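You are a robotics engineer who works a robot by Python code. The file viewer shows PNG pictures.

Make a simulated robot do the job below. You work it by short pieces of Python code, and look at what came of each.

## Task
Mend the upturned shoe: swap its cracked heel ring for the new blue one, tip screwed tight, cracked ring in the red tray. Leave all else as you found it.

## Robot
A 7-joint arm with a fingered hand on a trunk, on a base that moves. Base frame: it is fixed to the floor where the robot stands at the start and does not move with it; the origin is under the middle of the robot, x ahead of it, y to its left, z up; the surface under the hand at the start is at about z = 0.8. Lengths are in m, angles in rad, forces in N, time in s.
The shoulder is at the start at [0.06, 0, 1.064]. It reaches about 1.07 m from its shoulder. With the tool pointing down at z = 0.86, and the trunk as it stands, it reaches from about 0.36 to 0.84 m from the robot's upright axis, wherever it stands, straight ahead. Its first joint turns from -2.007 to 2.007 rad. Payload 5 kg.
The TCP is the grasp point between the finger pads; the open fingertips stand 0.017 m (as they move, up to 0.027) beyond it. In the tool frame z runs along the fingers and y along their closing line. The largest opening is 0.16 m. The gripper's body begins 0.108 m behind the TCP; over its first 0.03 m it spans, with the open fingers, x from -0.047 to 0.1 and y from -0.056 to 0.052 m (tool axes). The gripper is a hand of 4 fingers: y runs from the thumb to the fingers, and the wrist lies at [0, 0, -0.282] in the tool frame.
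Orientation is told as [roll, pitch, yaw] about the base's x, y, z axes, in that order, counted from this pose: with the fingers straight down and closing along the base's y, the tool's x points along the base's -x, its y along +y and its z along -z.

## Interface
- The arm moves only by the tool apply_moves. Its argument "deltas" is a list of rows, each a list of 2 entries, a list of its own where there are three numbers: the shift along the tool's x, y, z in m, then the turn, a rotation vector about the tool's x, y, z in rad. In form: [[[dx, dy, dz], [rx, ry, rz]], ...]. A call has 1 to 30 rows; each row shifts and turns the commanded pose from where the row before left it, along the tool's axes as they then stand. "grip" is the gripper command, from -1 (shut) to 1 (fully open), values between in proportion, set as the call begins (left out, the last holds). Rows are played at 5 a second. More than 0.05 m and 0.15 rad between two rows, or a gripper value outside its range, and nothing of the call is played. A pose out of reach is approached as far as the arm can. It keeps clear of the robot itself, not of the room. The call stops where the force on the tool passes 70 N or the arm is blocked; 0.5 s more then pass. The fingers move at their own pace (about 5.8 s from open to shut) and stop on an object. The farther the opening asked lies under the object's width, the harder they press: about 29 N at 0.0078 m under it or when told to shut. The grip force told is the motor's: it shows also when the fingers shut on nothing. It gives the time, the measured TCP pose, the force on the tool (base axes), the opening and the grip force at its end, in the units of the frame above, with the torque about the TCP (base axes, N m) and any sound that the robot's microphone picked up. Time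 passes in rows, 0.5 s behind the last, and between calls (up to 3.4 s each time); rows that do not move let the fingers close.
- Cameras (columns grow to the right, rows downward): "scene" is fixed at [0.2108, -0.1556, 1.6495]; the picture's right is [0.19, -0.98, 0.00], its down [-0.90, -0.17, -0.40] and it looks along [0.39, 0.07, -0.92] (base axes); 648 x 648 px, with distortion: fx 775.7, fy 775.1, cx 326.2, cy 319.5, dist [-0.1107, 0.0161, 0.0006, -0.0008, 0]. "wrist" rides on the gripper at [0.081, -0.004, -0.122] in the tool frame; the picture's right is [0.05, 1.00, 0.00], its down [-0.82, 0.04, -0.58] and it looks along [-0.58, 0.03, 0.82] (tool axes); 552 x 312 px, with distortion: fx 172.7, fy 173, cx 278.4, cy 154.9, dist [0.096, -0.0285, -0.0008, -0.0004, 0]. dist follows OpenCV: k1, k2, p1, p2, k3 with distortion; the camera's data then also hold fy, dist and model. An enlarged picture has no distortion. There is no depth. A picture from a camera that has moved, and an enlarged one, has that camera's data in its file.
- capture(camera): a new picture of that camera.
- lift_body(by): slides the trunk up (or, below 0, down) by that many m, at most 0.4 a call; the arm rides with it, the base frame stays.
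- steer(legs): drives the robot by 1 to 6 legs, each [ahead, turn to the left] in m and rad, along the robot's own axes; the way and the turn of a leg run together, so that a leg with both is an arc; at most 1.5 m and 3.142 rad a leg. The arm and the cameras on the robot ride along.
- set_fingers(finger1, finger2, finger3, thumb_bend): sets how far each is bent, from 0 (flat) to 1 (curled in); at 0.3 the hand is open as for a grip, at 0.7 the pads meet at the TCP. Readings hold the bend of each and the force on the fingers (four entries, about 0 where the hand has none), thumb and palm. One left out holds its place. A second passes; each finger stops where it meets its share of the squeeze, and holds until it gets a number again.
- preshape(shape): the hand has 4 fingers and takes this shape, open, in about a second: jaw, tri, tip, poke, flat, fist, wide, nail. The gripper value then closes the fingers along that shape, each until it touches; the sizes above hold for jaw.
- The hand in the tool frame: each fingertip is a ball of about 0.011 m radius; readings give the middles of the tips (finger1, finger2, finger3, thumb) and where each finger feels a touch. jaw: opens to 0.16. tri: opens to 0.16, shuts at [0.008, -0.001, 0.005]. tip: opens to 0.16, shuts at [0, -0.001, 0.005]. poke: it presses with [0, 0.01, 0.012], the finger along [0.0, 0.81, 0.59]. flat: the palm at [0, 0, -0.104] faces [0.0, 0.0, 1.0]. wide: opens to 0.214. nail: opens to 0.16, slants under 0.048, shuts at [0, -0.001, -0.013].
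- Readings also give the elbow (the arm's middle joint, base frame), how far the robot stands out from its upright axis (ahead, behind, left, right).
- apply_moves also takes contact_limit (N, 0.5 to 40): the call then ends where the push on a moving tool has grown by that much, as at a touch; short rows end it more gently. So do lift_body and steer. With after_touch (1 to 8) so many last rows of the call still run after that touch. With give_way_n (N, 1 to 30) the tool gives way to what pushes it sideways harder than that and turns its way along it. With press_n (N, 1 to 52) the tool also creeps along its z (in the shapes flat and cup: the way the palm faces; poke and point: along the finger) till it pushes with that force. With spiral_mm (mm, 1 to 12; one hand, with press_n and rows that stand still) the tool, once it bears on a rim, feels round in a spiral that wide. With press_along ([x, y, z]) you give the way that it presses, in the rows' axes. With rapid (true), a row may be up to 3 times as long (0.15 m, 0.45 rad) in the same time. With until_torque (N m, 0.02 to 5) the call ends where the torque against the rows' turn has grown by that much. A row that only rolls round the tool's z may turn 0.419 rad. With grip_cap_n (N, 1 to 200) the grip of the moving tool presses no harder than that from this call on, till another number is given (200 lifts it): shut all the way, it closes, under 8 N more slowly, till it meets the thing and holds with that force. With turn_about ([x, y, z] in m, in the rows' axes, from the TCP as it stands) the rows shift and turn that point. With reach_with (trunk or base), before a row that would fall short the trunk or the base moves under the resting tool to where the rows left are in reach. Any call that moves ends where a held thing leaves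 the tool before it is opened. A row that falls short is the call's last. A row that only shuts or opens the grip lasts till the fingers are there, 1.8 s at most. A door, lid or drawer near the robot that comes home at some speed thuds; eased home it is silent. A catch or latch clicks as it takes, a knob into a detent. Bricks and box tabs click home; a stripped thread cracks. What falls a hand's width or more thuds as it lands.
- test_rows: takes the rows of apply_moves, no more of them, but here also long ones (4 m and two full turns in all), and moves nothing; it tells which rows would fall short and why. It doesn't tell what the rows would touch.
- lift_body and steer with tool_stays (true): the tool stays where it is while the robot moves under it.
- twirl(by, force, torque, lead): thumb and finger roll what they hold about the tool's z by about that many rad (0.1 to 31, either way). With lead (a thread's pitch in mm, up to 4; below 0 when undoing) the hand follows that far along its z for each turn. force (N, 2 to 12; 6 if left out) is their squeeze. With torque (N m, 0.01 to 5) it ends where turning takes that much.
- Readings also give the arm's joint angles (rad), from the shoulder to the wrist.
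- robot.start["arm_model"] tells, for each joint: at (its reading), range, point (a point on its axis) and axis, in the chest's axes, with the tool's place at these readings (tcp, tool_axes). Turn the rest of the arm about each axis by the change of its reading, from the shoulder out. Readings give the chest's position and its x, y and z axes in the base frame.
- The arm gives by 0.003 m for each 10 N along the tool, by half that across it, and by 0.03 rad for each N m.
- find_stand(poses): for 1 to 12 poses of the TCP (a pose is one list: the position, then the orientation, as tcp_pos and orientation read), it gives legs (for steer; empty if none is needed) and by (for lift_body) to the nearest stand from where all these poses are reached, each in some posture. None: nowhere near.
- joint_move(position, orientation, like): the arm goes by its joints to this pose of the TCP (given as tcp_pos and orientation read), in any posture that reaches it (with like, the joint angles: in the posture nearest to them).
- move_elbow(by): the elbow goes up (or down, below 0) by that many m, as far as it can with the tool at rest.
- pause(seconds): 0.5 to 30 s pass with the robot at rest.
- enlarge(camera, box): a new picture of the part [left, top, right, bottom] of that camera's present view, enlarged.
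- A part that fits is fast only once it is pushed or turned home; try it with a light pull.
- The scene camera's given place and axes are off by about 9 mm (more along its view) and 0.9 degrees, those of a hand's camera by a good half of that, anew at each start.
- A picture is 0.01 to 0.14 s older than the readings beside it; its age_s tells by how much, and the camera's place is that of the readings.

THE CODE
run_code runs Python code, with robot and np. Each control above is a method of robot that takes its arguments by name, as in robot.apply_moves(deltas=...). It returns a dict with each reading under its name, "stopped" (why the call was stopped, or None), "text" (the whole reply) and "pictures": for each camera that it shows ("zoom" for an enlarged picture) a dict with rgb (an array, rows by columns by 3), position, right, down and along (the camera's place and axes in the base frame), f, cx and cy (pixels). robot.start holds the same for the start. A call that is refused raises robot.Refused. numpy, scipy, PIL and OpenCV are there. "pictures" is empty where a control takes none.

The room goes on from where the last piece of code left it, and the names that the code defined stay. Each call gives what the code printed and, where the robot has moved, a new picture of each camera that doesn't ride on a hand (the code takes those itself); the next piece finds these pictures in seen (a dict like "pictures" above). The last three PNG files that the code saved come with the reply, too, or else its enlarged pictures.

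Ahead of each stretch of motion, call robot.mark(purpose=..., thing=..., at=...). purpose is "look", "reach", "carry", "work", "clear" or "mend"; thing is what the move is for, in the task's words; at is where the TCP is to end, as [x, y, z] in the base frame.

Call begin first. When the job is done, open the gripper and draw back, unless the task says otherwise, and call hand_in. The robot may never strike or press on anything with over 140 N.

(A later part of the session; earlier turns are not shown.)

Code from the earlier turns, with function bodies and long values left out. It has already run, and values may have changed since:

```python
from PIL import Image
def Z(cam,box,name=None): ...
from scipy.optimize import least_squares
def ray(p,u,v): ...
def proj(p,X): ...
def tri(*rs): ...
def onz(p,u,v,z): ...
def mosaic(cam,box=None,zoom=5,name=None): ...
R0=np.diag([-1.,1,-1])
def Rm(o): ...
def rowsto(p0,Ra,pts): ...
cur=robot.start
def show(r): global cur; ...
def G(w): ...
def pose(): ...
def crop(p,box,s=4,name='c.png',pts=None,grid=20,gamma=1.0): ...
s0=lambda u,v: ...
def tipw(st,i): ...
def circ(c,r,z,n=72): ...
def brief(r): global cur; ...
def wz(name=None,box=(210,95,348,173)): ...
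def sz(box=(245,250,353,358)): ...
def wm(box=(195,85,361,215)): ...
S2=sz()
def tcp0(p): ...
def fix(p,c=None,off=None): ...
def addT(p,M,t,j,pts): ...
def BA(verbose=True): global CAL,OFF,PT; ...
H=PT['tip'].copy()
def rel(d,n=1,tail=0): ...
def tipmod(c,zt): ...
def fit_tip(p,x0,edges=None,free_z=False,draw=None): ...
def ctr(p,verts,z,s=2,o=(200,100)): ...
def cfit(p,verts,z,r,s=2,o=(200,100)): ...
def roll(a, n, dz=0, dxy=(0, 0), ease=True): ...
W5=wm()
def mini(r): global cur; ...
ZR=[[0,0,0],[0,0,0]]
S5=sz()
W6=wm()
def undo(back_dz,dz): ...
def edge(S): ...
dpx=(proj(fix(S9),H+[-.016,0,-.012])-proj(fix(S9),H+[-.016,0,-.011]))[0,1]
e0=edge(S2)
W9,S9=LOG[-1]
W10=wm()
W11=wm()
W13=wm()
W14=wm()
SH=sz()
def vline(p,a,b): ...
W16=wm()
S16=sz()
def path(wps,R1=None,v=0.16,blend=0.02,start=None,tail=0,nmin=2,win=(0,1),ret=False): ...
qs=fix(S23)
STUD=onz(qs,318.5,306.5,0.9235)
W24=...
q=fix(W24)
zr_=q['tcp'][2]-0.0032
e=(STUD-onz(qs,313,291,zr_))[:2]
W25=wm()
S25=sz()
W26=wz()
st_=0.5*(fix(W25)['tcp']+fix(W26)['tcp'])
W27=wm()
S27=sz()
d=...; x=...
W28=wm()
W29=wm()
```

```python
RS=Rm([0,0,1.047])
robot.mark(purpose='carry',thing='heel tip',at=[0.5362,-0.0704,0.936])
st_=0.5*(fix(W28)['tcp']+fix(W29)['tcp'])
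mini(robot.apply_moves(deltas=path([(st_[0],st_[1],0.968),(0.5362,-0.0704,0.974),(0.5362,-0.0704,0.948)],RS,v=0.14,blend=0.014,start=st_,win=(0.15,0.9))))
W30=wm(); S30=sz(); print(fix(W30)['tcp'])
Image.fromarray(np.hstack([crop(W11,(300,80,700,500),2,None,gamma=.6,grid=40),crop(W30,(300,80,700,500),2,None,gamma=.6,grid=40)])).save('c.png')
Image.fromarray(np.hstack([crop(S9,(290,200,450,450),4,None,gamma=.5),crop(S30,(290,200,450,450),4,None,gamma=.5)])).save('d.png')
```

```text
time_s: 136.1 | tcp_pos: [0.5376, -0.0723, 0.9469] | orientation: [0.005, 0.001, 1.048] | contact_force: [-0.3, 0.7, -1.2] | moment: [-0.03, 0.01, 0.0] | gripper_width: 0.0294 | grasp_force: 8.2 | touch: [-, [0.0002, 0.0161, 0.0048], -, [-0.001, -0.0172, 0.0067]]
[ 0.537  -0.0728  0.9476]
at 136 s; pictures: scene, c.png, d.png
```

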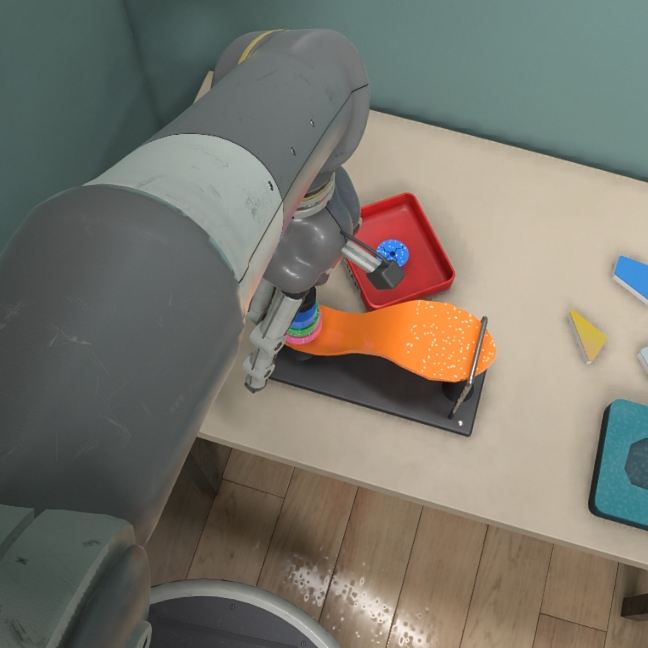

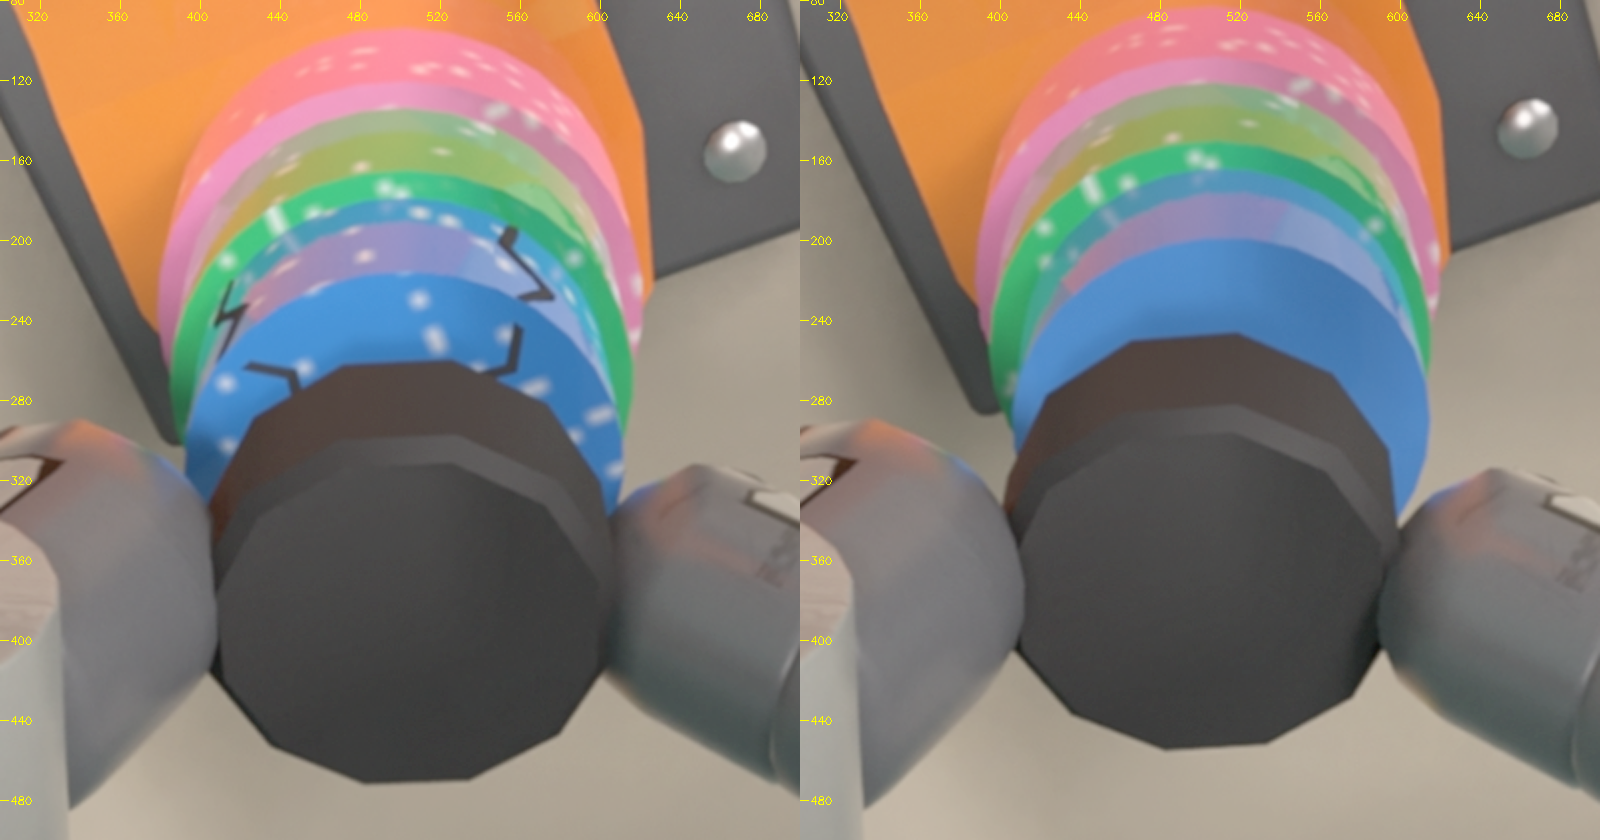

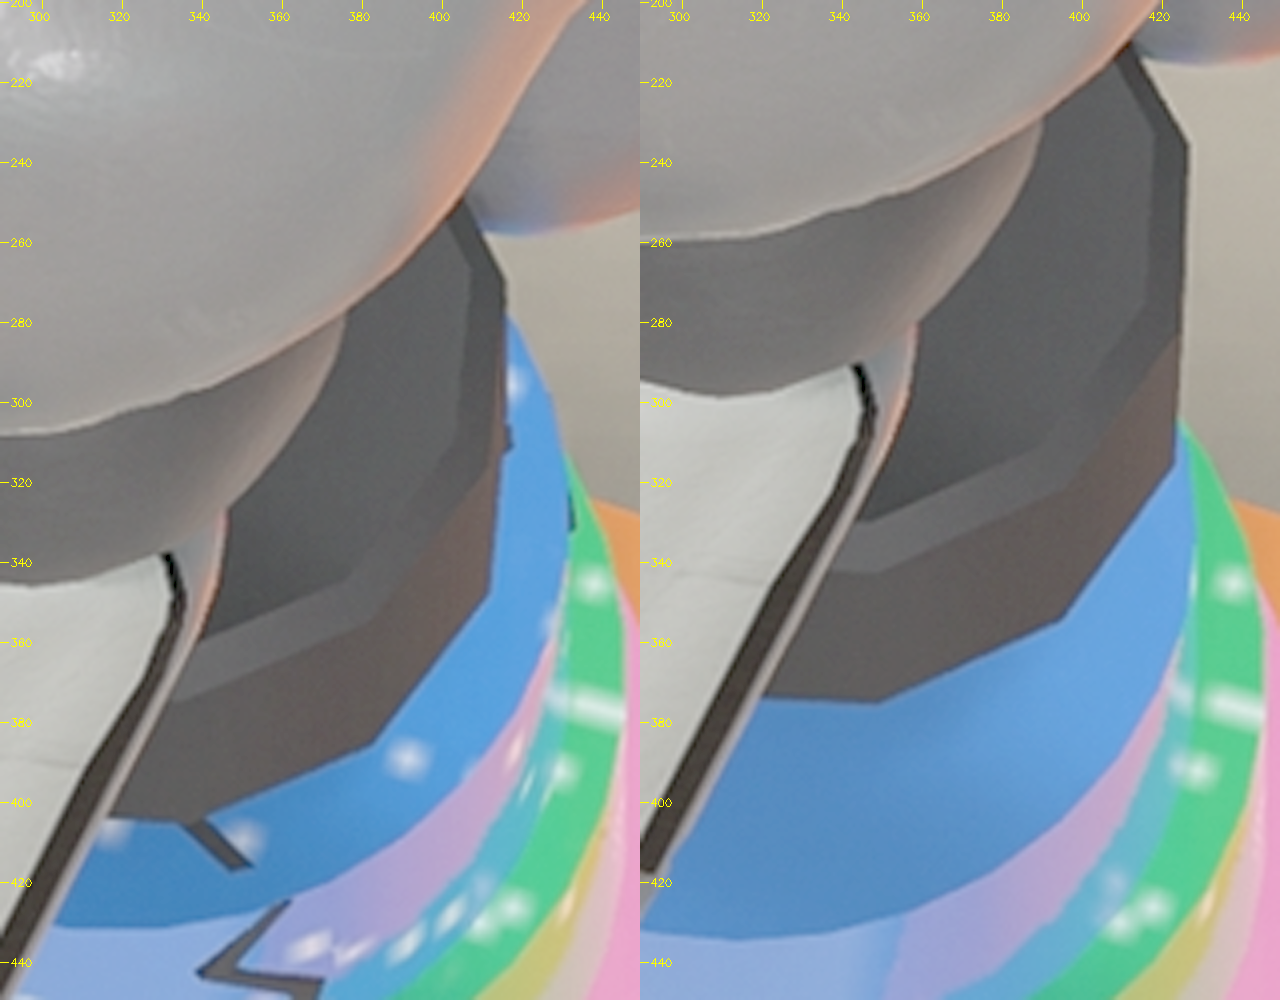

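```python
def polyfit12(p,verts,z,r,x0):
    q=fix(p); P=np.array([onz(q,u,v,zz)[:2] for (u,v),zz in zip(verts,z)])
    return P
def sc(S,verts,zs,R=0.0164):
    P=np.array([onz(fix(S),u,v,z)[:2] for (u,v),z in zip(verts,zs)])
    return least_squares(lambda x:np.linalg.norm(P-x,axis=1)-R,STUD[:2]).x
T4=lambda u,v:((u+.5)/4-.5+290,(v+.5)/4-.5+200)
zb9=0.9145+0.0045
c9=sc(S9,[T4(185,823),T4(373,744),T4(489,593),T4(507,281)],[zb9]*3+[zb9+.0105])
q=fix(W30); zb30=q['tcp'][2]-0.0172
c30=sc(S30,[T4(879-640,703),T4(1061-640,620),T4(1175-640,464),T4(1189-640,146)],[zb30]*3+[zb30+.0105])
print(c9,c30,c9-c30,STUD[:2]-c30)
x,d=cfit(W30,[(1126-800,412),(1239-800,403),(1353-800,697),(1267-800,743),(1166-800,750),(1073-800,714),(1014-800,645)],zb30+.0105,.016,o=(300,80)); print(x,d,np.array([0.5362,-0.0706])-x[:2])
e1=0.5*(c9+STUD[:2])-c30; e2=np.array([0.5362,-0.0706])-x[:2]; e=0.6*e1+0.4*e2
if np.linalg.norm(e1-e2)<0.0015:
    mini(robot.apply_moves(deltas=rel((e[0],e[1],-0.003),2)+rel((0,0,-0.012),9),contact_limit=2))
    W31=wm(); S31=sz(); print(fix(W31)['tcp'],(e0-edge(S31))/dpx)
    Image.fromarray(np.hstack([crop(W10,(300,80,700,500),2,None,gamma=.6,grid=40),crop(W31,(300,80,700,500),2,None,gamma=.6,grid=40)])).save('c.png')
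    Image.fromarray(np.hstack([crop(S9,(290,200,450,450),4,None,gamma=.5),crop(S31,(290,200,450,450),4,None,gamma=.5)])).save('d.png')
```

```text
[ 0.5361 -0.0707] [ 0.5368 -0.0724] [-0.0007  0.0017] [-0.0009  0.002 ]
[ 0.5369 -0.0723  0.0165] [-0.0001  0.0005] [-0.0007  0.0017]
time_s: 138.7 | tcp_pos: [0.536, -0.0711, 0.936] | orientation: [0.006, 0.0, 1.048] | contact_force: [0.3, -0.5, -0.4] | moment: [0.0, -0.06, -0.01] | gripper_width: 0.0293 | grasp_force: 7.2 | touch: [-, [0.0012, 0.016, 0.0062], -, [-0.0008, -0.0175, 0.0066]] | stopped in row 11: the force on the tool changed by as much as was asked; the commanded pose now lies on the row's line, as far along as the tool got
[ 0.536  -0.0703  0.9354] 3.8603653587471154
at 139 s; pictures: scene, c.png, d.png
```

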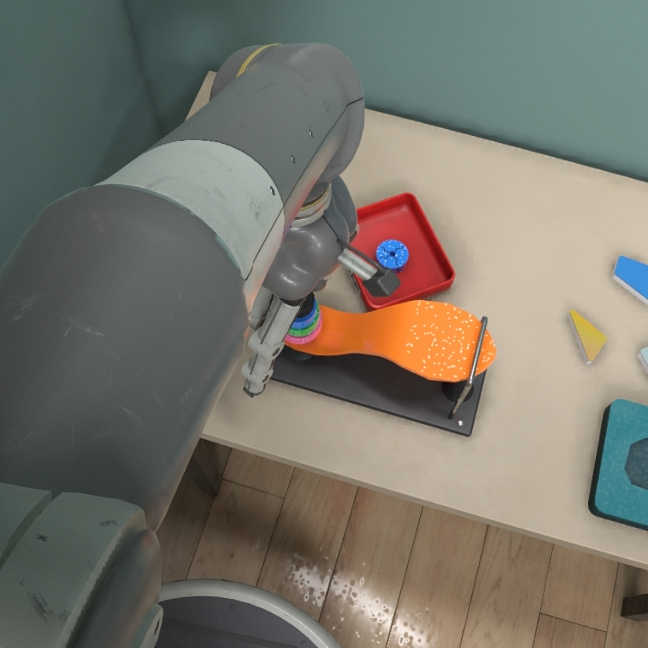

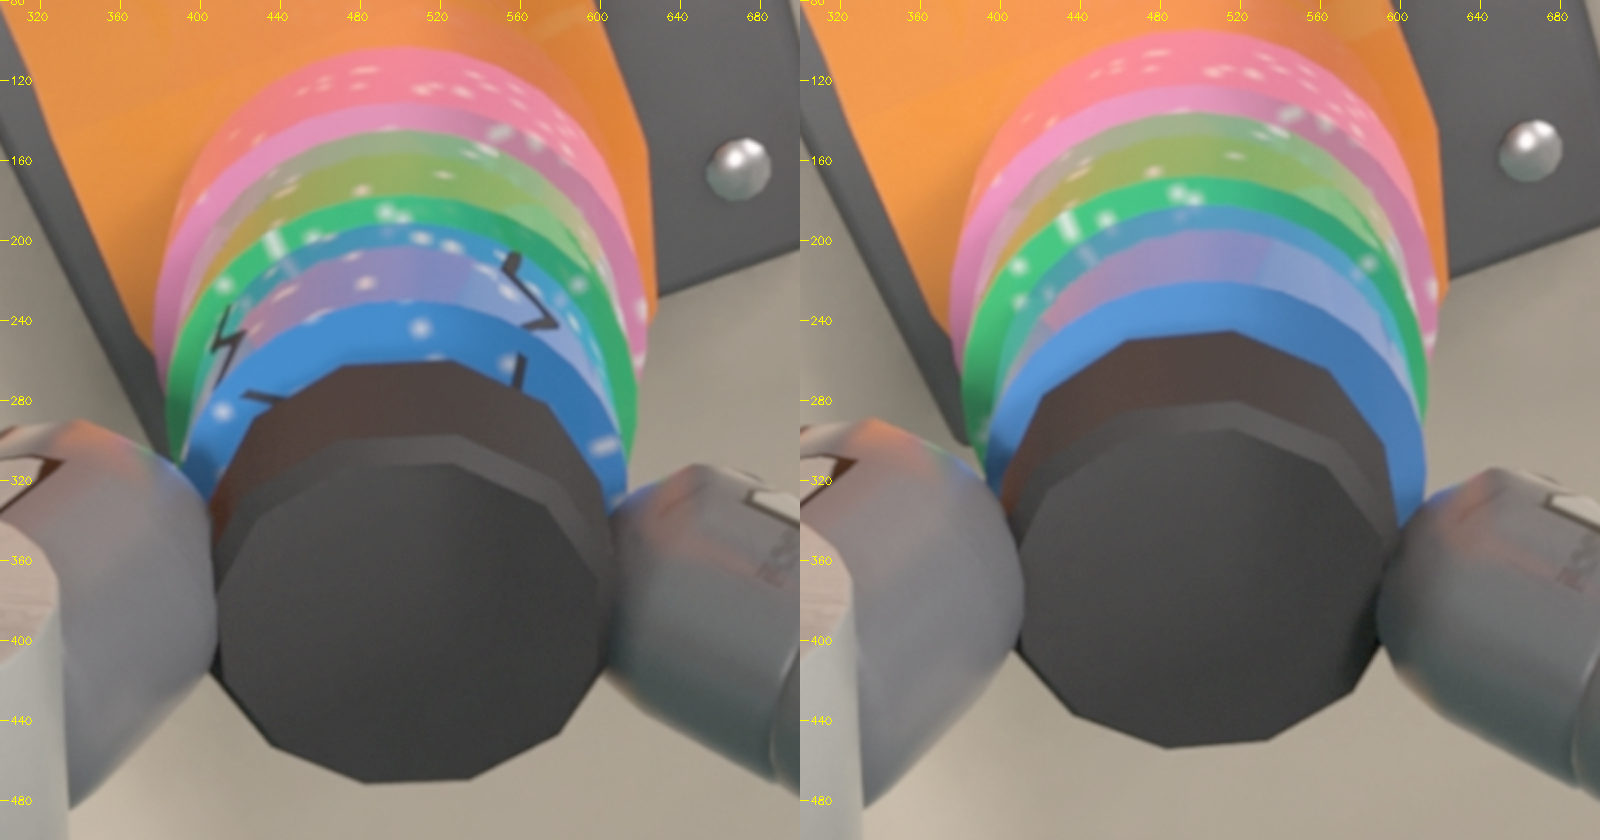

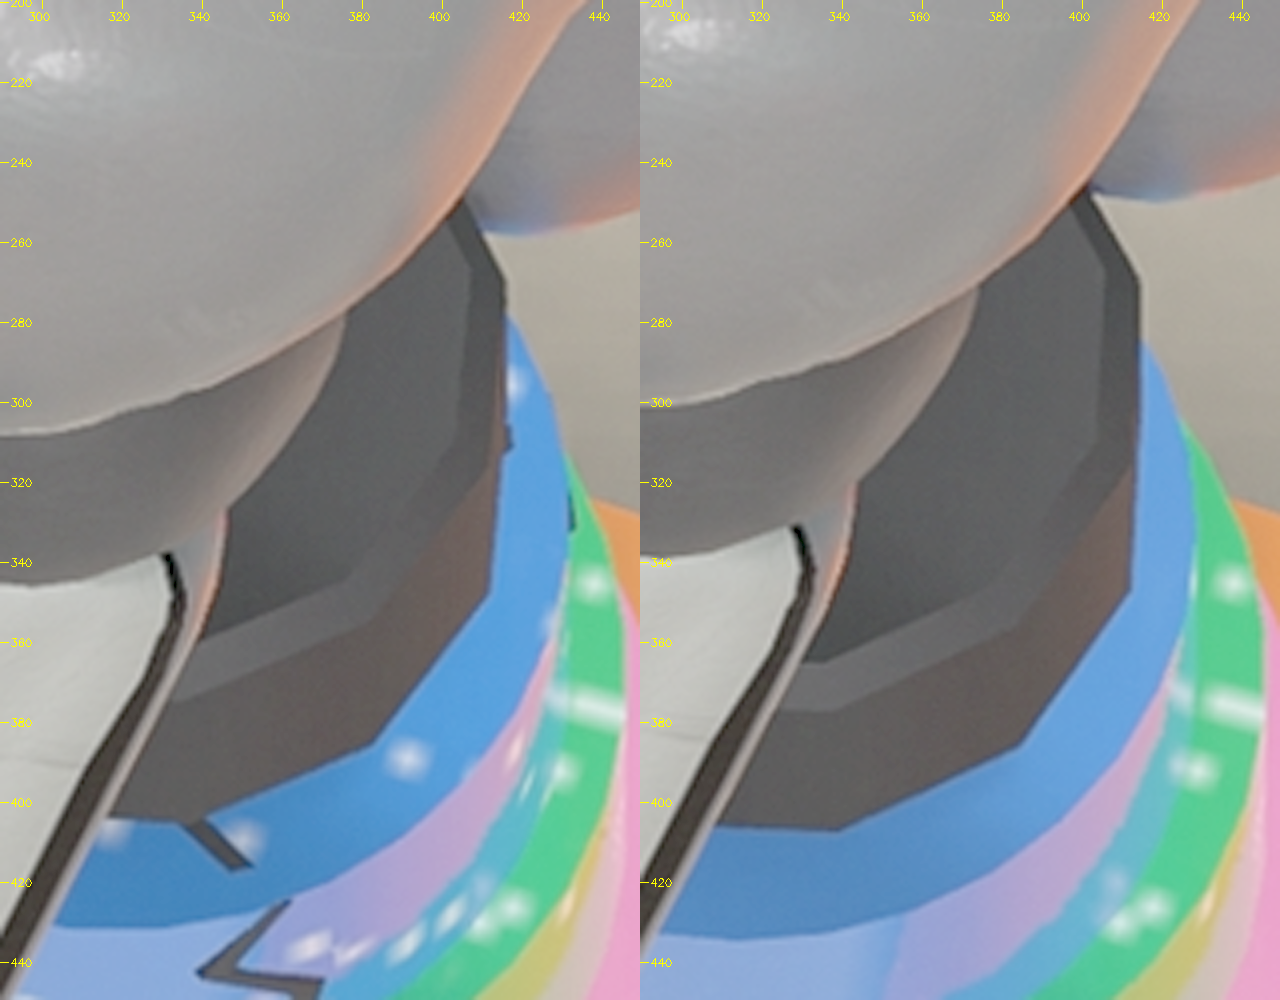

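```python
robot.mark(purpose='work',thing='heel tip',at=[0.5362,-0.0705,0.9285])
mini(robot.apply_moves(deltas=roll(-np.pi,12,dz=-0.0005),press_n=2.5,until_torque=0.15))
W32=wm(); S32=sz(); print(fix(W32)['tcp'],(e0-edge(S32))/dpx,(e0-edge(S5))/dpx)
Image.fromarray(np.hstack([crop(W6,(300,80,700,500),2,None,gamma=.6,grid=40),crop(W32,(300,80,700,500),2,None,gamma=.6,grid=40)])).save('c.png')
Image.fromarray(np.hstack([crop(S5,(200,200,460,480),3,None,gamma=.5),crop(S32,(200,200,460,480),3,None,gamma=.5)])).save('d.png')
```

```text
time_s: 141.9 | tcp_pos: [0.5364, -0.0696, 0.9345] | orientation: [-0.005, -0.002, -2.097] | contact_force: [1.3, -2.8, 2.3] | moment: [-0.02, -0.04, 0.05] | gripper_width: 0.0294 | grasp_force: 8.4 | touch: [-, [0.0001, 0.0172, 0.0063], -, [0.0002, -0.0166, 0.0063]]
[ 0.5368 -0.0702  0.9341] 3.373606764960454 0.21236100401568764
at 142 s; pictures: scene, c.png, d.png
```

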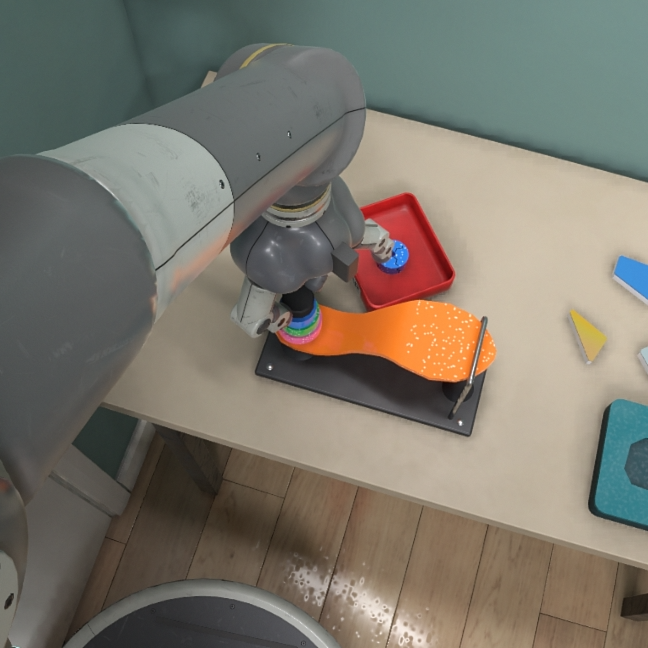

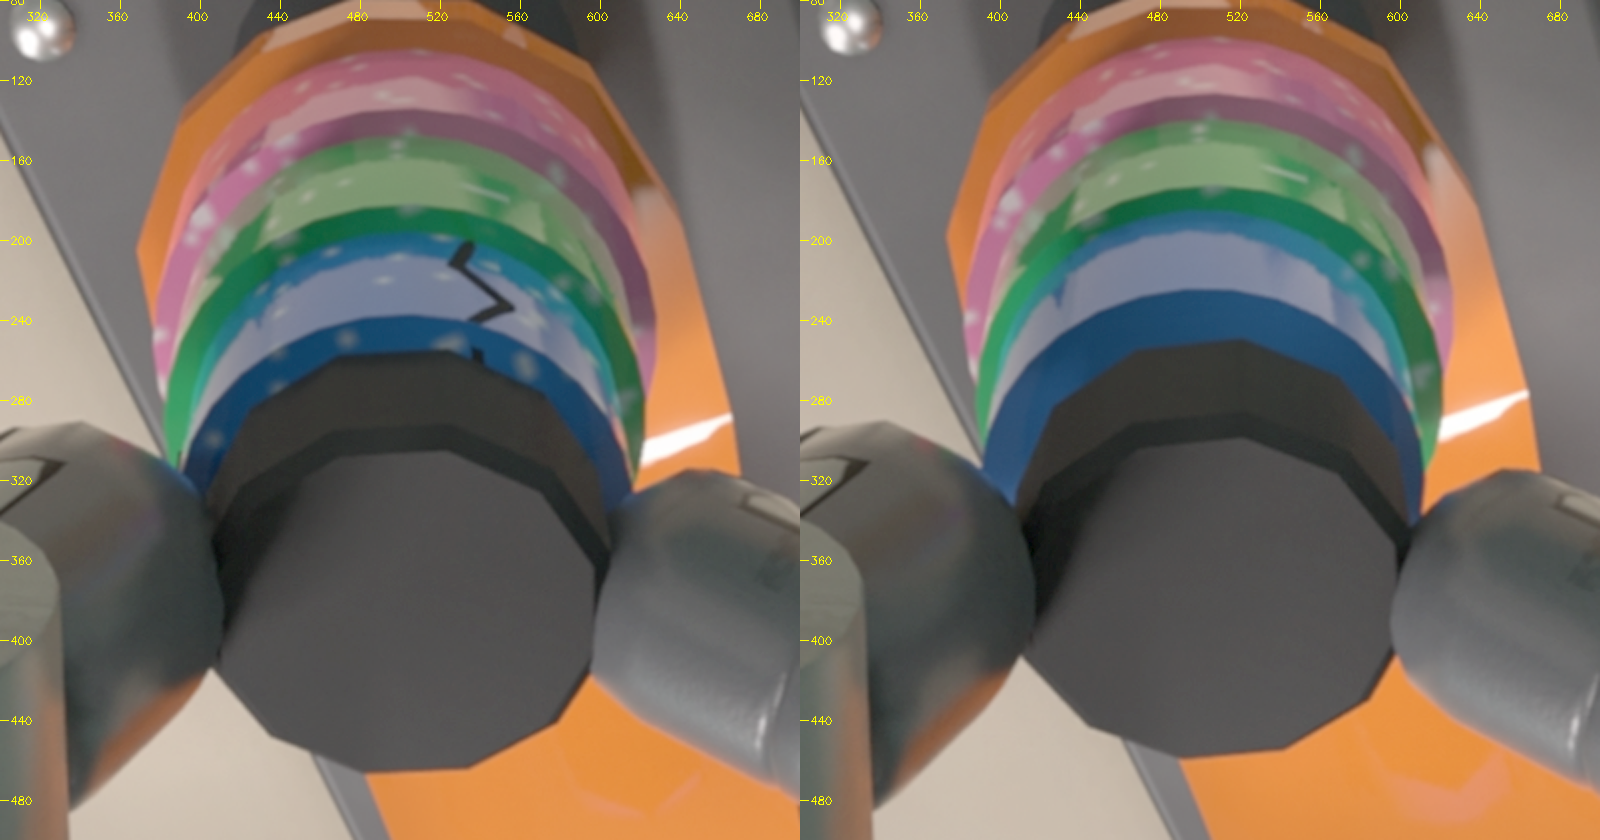

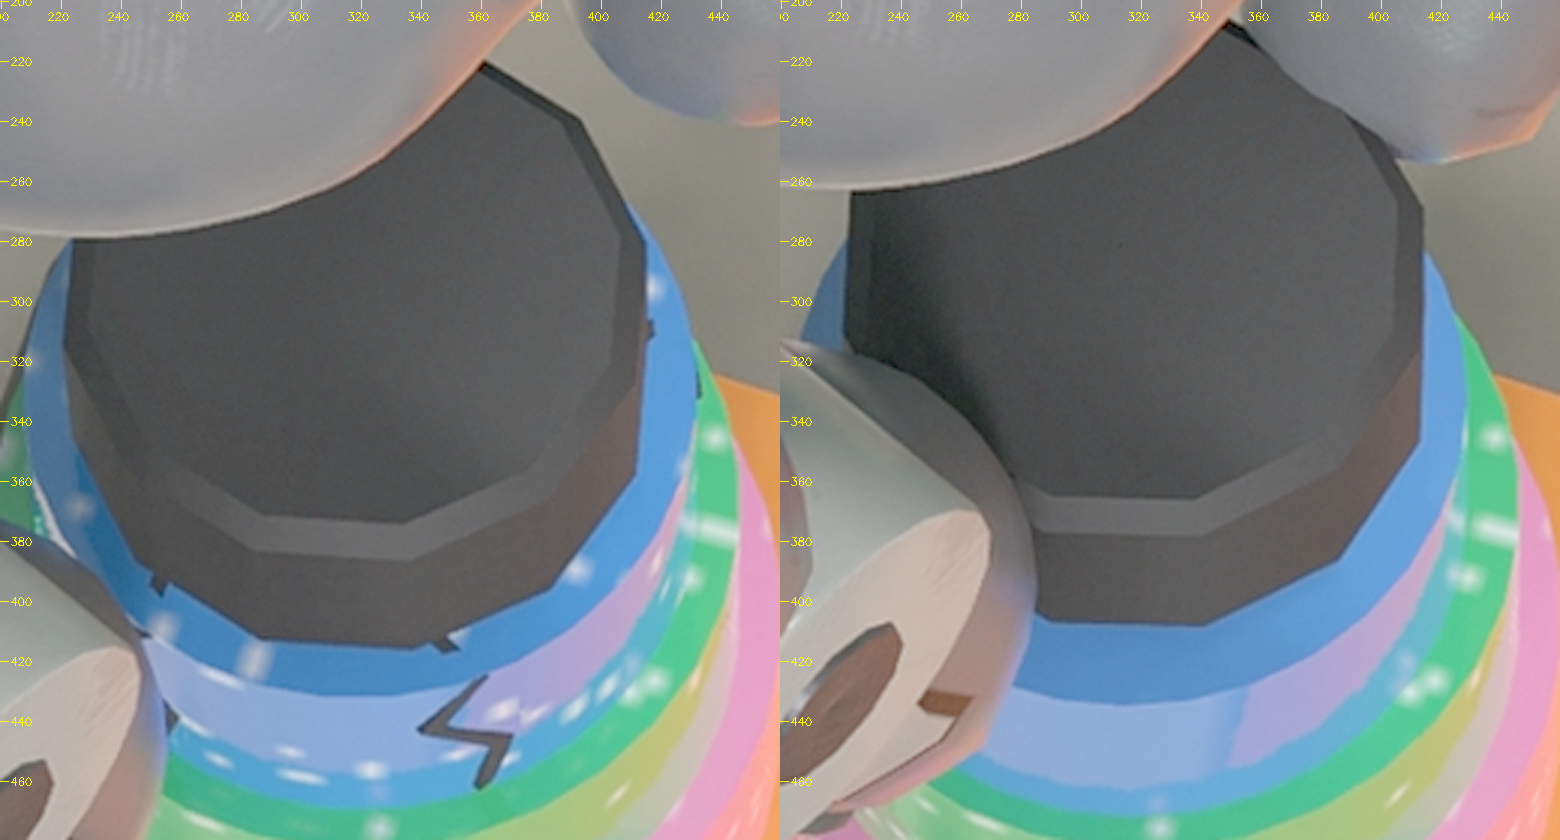

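```python
h=3.37; LOG2=[]; W=W32
for i in range(9):
    zt_=0.9288+max(h,0)*1e-3; dz=float(np.clip(zt_-fix(W)['tcp'][2],-0.002,0.001))
    dz=dz+0.0006 if i==0 else 0.5*dz
    mini(robot.apply_moves(deltas=[ZR]+roll(np.pi,10,dz=dz,dxy=(0,-0.0004) if i==0 else (0,0)),grip=G(0.041)))
    if cur['stopped']: break
    ho=(e0-edge(sz()))/dpx
    mini(robot.apply_moves(deltas=[ZR]+roll(-np.pi,10 if h>0.9 else 18,dz=-0.0005),grip=-1,grip_cap_n=10 if h>0.9 else 18,until_torque=0.15))
    W=wz(); S=sz(); LOG2.append((W,S)); hn=(e0-edge(S))/dpx; print('stroke',i+2,'open',round(ho,2),'after',round(hn,2))
    if cur['stopped'] or abs(cur['orientation'][2]+2.094)>0.05 or hn>h-0.1: break
    h=0.5*(hn+ho-0.5)
crop(W,(0,0,552,312),2,'c.png',gamma=.6,grid=40)
Image.fromarray(np.hstack([crop(S2,(200,200,460,480),3,None,gamma=.5),crop(S,(200,200,460,480),3,None,gamma=.5)])).save('d.png')
```

```text
time_s: 145.4 | tcp_pos: [0.5349, -0.0691, 0.9312] | orientation: [0.0, -0.002, 1.058] | contact_force: [0.3, 0.3, -0.7] | moment: [0.02, -0.04, 0.02] | gripper_width: 0.0404 | grasp_force: 0.1
time_s: 148.8 | tcp_pos: [0.5362, -0.0698, 0.9316] | orientation: [-0.004, -0.002, -2.102] | contact_force: [1.2, -4.6, -0.2] | moment: [-0.06, 0.01, 0.01] | gripper_width: 0.0283 | grasp_force: 9.6 | touch: [-, [-0.0011, 0.0159, 0.0058], -, [0.0, -0.0161, 0.0049]]
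stroke 2 open 3.4 after 2.89
time_s: 152.7 | tcp_pos: [0.5364, -0.0683, 0.9312] | orientation: [0.004, 0.0, 1.052] | contact_force: [0.9, 1.0, 0.5] | moment: [-0.04, 0.01, -0.04] | gripper_width: 0.0408 | grasp_force: 0.0
time_s: 156.1 | tcp_pos: [0.5361, -0.072, 0.9311] | orientation: [-0.001, 0.001, -2.097] | contact_force: [-0.8, -4.3, -0.4] | moment: [-0.02, -0.03, 0.06] | gripper_width: 0.029 | grasp_force: 10.2 | touch: [-, [-0.0011, 0.0151, 0.0059], -, [0.0, -0.0172, 0.0045]]
stroke 3 open 2.86 after 2.38
time_s: 160.0 | tcp_pos: [0.5356, -0.0693, 0.9309] | orientation: [0.003, -0.005, 1.051] | contact_force: [0.3, -0.3, 0.9] | moment: [0.01, 0.01, 0.01] | gripper_width: 0.0411 | grasp_force: 0.0
time_s: 163.4 | tcp_pos: [0.5372, -0.0716, 0.9314] | orientation: [-0.005, 0.004, -2.097] | contact_force: [1.5, -1.9, -0.2] | moment: [-0.04, -0.07, -0.04] | gripper_width: 0.0287 | grasp_force: 10.0 | touch: [-, [-0.0008, 0.0163, 0.0061], -, [-0.0001, -0.0158, 0.0043]]
stroke 4 open 2.35 after 1.86
time_s: 166.8 | tcp_pos: [0.5361, -0.0689, 0.9316] | orientation: [0.002, 0.003, 1.051] | contact_force: [0.3, -0.3, 0.2] | moment: [-0.01, 0.01, -0.01] | gripper_width: 0.0405 | grasp_force: 0.0
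time_s: 170.2 | tcp_pos: [0.5353, -0.071, 0.9299] | orientation: [-0.002, 0.001, -2.097] | contact_force: [0.1, -3.7, 0.0] | moment: [0.0, -0.01, 0.02] | gripper_width: 0.0293 | grasp_force: 10.3 | touch: [-, [-0.001, 0.0172, 0.0065], -, [0.0, -0.0159, 0.0047]]
stroke 5 open 1.86 after 1.39
time_s: 173.7 | tcp_pos: [0.5359, -0.07, 0.9306] | orientation: [0.004, -0.002, 1.056] | contact_force: [-0.3, 0.2, 0.0] | moment: [0.02, 0.01, 0.0] | gripper_width: 0.0398 | grasp_force: 0.2
time_s: 177.0 | tcp_pos: [0.5369, -0.0707, 0.9295] | orientation: [0.0, 0.0, -2.097] | contact_force: [2.4, -1.5, -0.2] | moment: [-0.02, -0.04, -0.02] | gripper_width: 0.029 | grasp_force: 10.0 | touch: [-, [-0.0009, 0.0154, 0.0062], -, [0.0008, -0.0163, 0.0044]]
stroke 6 open 1.39 after 0.89
time_s: 180.5 | tcp_pos: [0.5366, -0.0686, 0.9289] | orientation: [0.008, -0.001, 1.053] | contact_force: [-0.5, 0.0, 0.5] | moment: [0.0, 0.02, -0.02] | gripper_width: 0.0403 | grasp_force: 0.0
time_s: 185.3 | tcp_pos: [0.537, -0.0715, 0.9297] | orientation: [-0.002, -0.002, -2.095] | contact_force: [2.2, -3.3, -0.6] | moment: [-0.05, -0.03, 0.04] | gripper_width: 0.0288 | grasp_force: 17.9 | touch: [-, [-0.0011, 0.0157, 0.0063], -, [-0.0002, -0.0172, 0.0044]]
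stroke 7 open 0.9 after 0.37
time_s: 189.3 | tcp_pos: [0.5369, -0.0694, 0.9296] | orientation: [0.004, 0.0, 1.052] | contact_force: [0.1, 0.4, 0.0] | moment: [-0.01, 0.03, 0.0] | gripper_width: 0.0412 | grasp_force: 0.1
time_s: 194.4 | tcp_pos: [0.5362, -0.0708, 0.9296] | orientation: [-0.004, 0.002, -2.096] | contact_force: [2.2, -1.3, 0.0] | moment: [0.0, -0.07, 0.06] | gripper_width: 0.0277 | grasp_force: 17.9 | touch: [-, [-0.0003, 0.0161, 0.0067], -, [0.0003, -0.0172, 0.0034]]
stroke 8 open 0.36 after 0.02
time_s: 197.9 | tcp_pos: [0.536, -0.0694, 0.9288] | orientation: [0.001, 0.003, 1.051] | contact_force: [-0.3, -0.7, 0.2] | moment: [0.01, -0.01, 0.01] | gripper_width: 0.0408 | grasp_force: 0.0
time_s: 201.3 | tcp_pos: [0.5362, -0.0691, 0.9289] | orientation: [0.004, 0.009, -0.309] | contact_force: [-3.2, 1.9, -0.7] | moment: [0.05, 0.04, 0.01] | gripper_width: 0.029 | grasp_force: 17.9 | touch: [-, [-0.0005, 0.0151, 0.0077], -, [-0.0004, -0.0176, 0.0037]] | stopped in row 10: the torque grew by the amount asked; the commanded pose is now the measured one
stroke 9 open 0.03 after -0.57
at 201 s; pictures: scene, c.png, d.png
```

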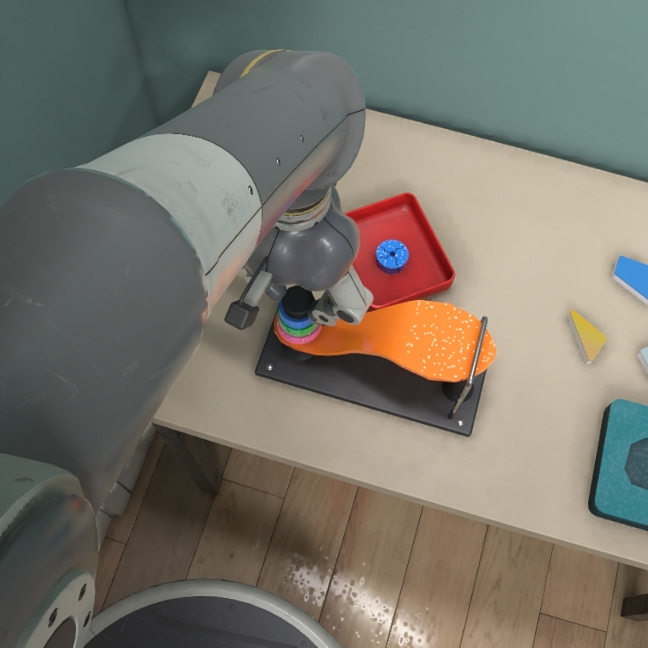

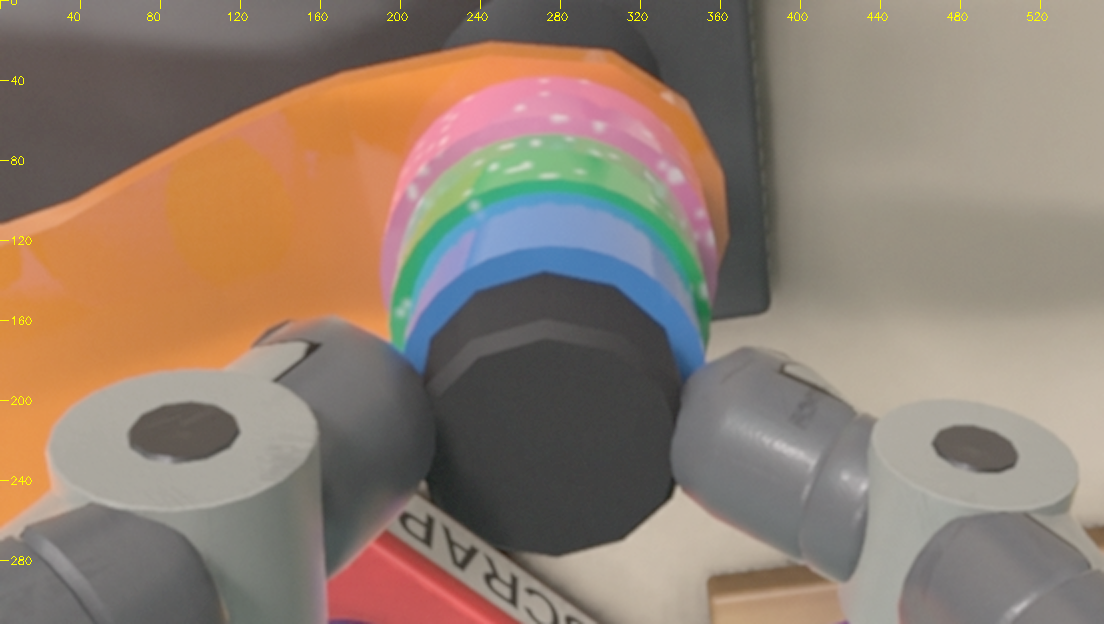

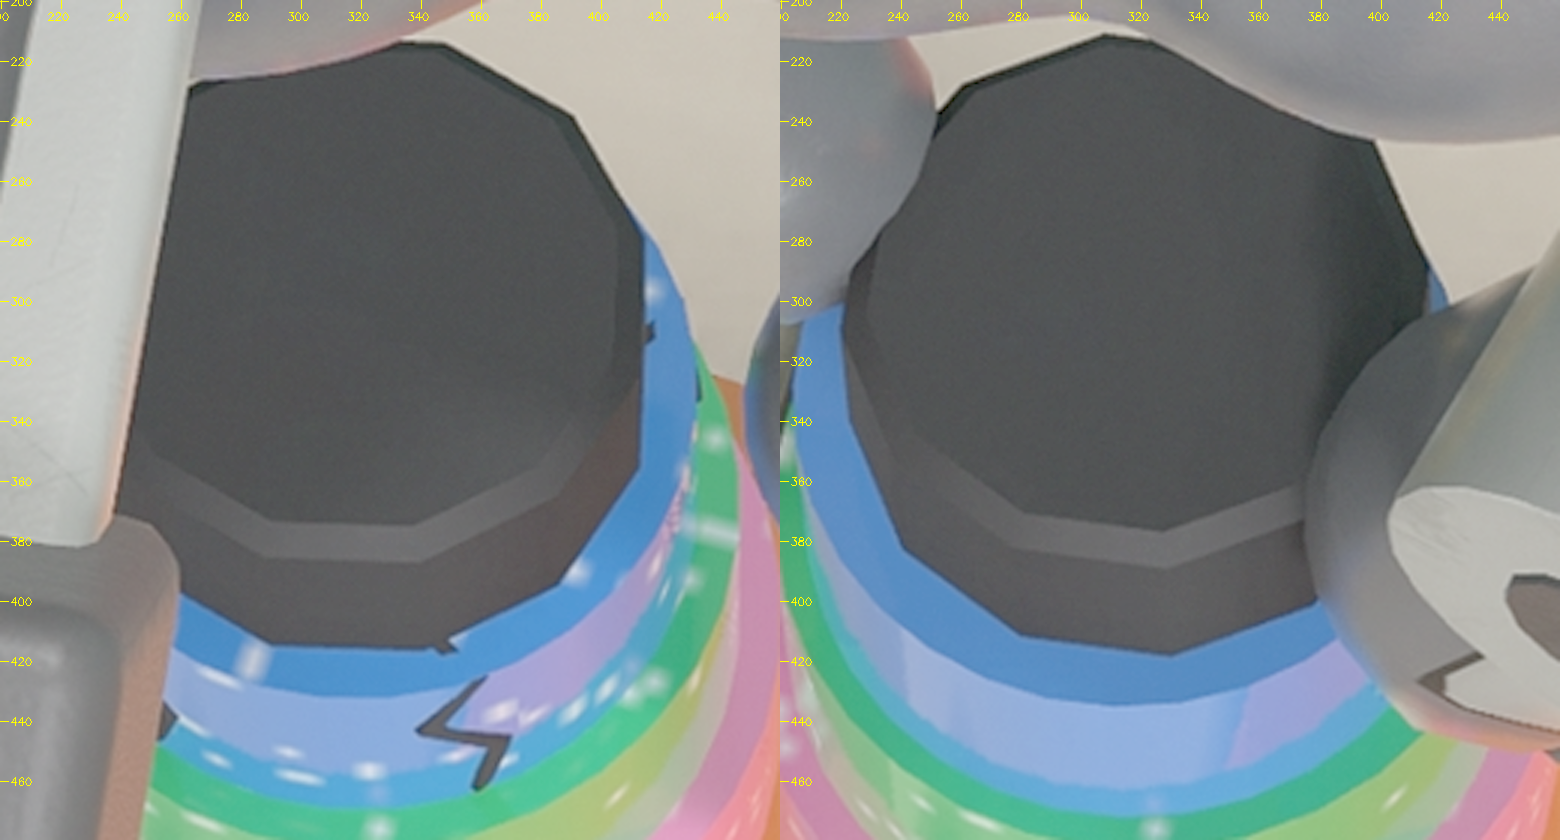

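```python
def ang(S):
    # phase of the 12-gon's lower edge in the scene picture, degrees mod 30
    q=fix(S); b=S['rgb'][:,:,2].astype(float)-S['rgb'][:,:,0]; P=[]
    for x in range(246,330,2):
        col=b[370:426,x]; lo=np.median(col[:8]); hi=col.max()
        if hi-lo<40: continue
        th=lo+0.45*(hi-lo); i=np.argmax(col>th); P.append(onz(q,x,370+i-1+(th-col[i-1])/(col[i]-col[i-1]+1e-9),0.9145)[:2])
    P=np.array(P)
    def f(x):
        d=P-x[:2]; a=(np.arctan2(d[:,1],d[:,0])-x[2]+np.pi/12)%(np.pi/6)-np.pi/12
        return np.r_[(np.linalg.norm(d,axis=1)*np.cos(a)-0.01585)/5e-5,(x[:2]-STUD[:2])/3e-4]
    s=min((least_squares(f,[*STUD[:2],a0],loss='soft_l1',x_scale=[1e-3,1e-3,.05]) for a0 in np.arange(0,.52,.1)),key=lambda s:s.cost)
    return round(np.degrees(s.x[2])%30,1)
Sa=S; print(ang(S5),[ang(s) for w,s in LOG2])
mini(robot.apply_moves(deltas=roll(-0.12,4,ease=False),grip_cap_n=22,until_torque=0.28))
Sb=sz(); Wb=wz(); print(ang(Sb))
Image.fromarray(np.hstack([crop(Sa,(200,200,460,480),3,None,gamma=.5),crop(Sb,(200,200,460,480),3,None,gamma=.5)])).save('d.png')
```

```text
7.6 [np.float64(9.1), np.float64(8.9), np.float64(9.0), np.float64(9.0), np.float64(9.5), np.float64(9.4), np.float64(9.3), np.float64(2.8)]
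time_s: 202.3 | tcp_pos: [0.5359, -0.0675, 0.9287] | orientation: [-0.002, 0.008, -0.427] | contact_force: [-0.6, 0.3, -0.3] | moment: [0.02, 0.01, 0.16] | gripper_width: 0.0289 | grasp_force: 22.1 | touch: [-, [-0.0002, 0.015, 0.0061], -, [-0.0009, -0.0177, 0.0042]]
2.3
at 202 s; pictures: scene, d.png
```

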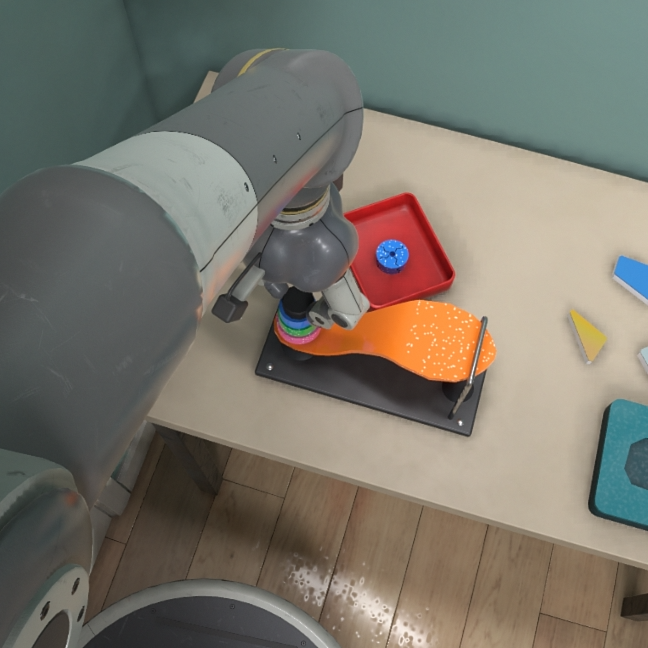

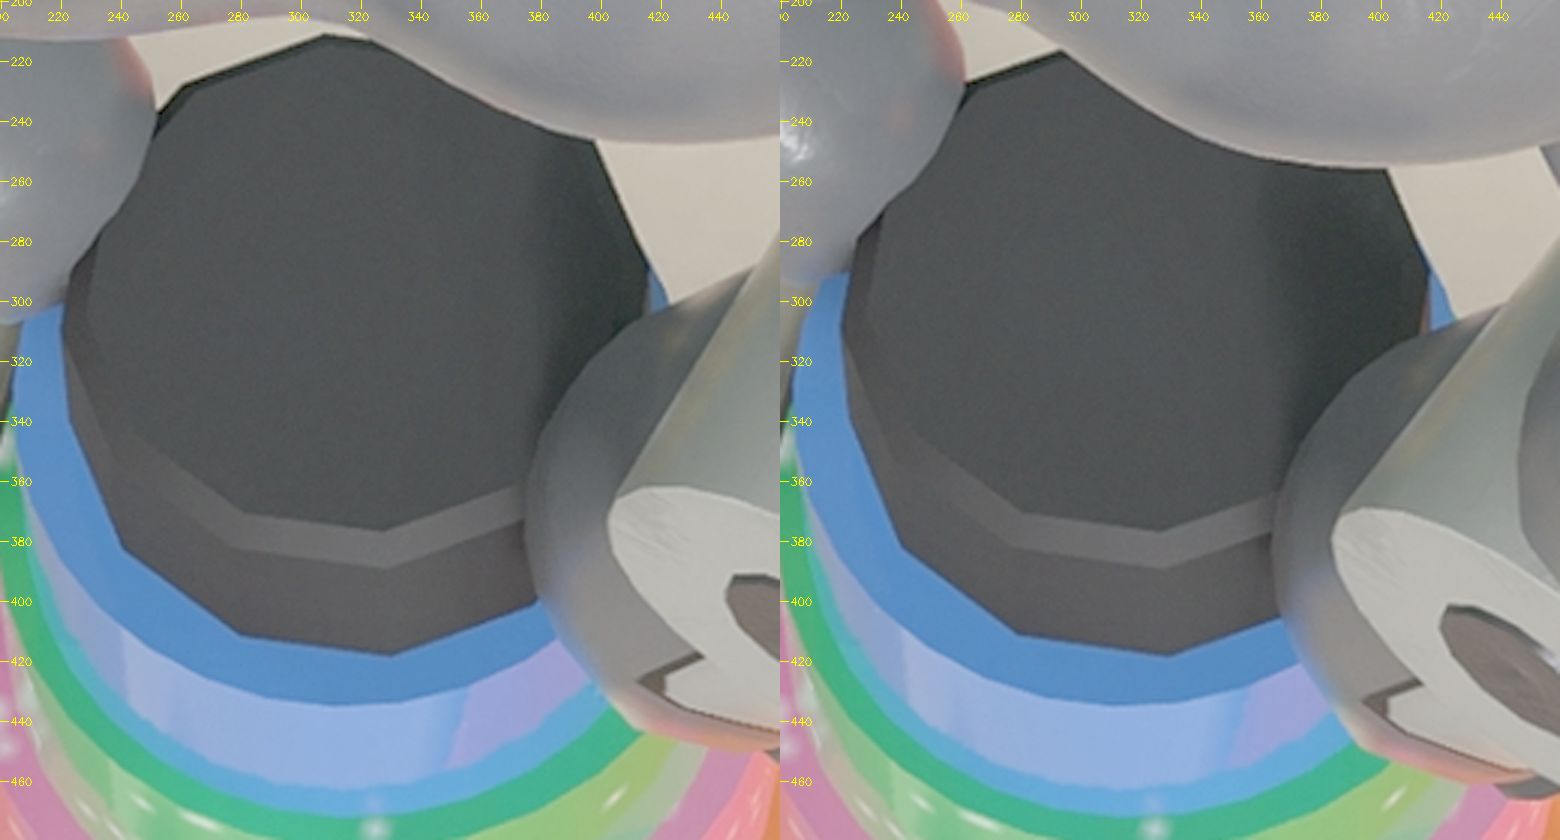

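```python
brief(robot.apply_moves(deltas=[ZR]*2,grip=-1,grip_cap_n=200))
m0=max(0,cur['moment'][2])
brief(robot.apply_moves(deltas=roll(-0.3,6,ease=False),until_torque=round(0.32-m0,2)))
Sc=sz(); Wc=wz(); print(ang(Sc))
Image.fromarray(np.hstack([crop(Sb,(200,200,460,480),3,None,gamma=.5),crop(Sc,(200,200,460,480),3,None,gamma=.5)])).save('d.png')
Image.fromarray(np.vstack([crop(Wb,(0,60,552,312),2,None,gamma=.6,grid=40),crop(Wc,(0,60,552,312),2,None,gamma=.6,grid=40)])).save('c.png')
```

```text
time_s: 202.8 | tcp_pos: [0.5359, -0.0678, 0.9286] | orientation: [0.0, 0.008, -0.428] | contact_force: [-0.1, -0.3, 0.3] | mean force: [0.15, -0.74, 0.58] | moment: [-0.01, 0.0, 0.15] | gripper_width: 0.0286 | grasp_force: 28.8 | bend: [0.27, 0.64, 0.18, 0.62] | finger forces: [0.1, 25.0, 0.0, 0.0, 25.7, 0.1] | fingertips: [[0.0303, 0.0938, 0.0039], [-0.0001, 0.0228, 0.0062], [-0.0302, 0.1035, 0.0023], [0.0, -0.0266, 0.0032]] | touch: [-, [0.0002, 0.0152, 0.006], -, [-0.0005, -0.0169, 0.0046]] | joint angles: [0.269, 0.297, 0.141, 1.941, -0.339, 1.072, -1.534] | joints allow a turn about the tool's z of: [6.283, -1.571]
time_s: 205.1 | tcp_pos: [0.5361, -0.0678, 0.9287] | orientation: [0.001, 0.009, -0.64] | contact_force: [0.3, 0.4, -0.6] | moment: [0.02, -0.02, 0.26] | gripper_width: 0.0285 | grasp_force: 29.3 | bend: [0.27, 0.64, 0.18, 0.62] | finger forces: [0.1, 25.9, 0.0, 0.1, 26.3, 0.0] | fingertips: [[0.0303, 0.0938, 0.0039], [-0.0001, 0.0228, 0.0062], [-0.0302, 0.1035, 0.0023], [0.0, -0.0266, 0.0032]] | touch: [-, [0.0, 0.016, 0.0064], -, [-0.0005, -0.0165, 0.004]] | joint angles: [0.241, 0.295, 0.108, 1.943, -0.323, 1.068, -1.335] | joints allow a turn about the tool's z of: [6.283, -1.745] | stopped in row 5: the torque grew by the amount asked; the commanded pose is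 now the measured one
23.0
at 205 s; pictures: scene, d.png, c.png
```

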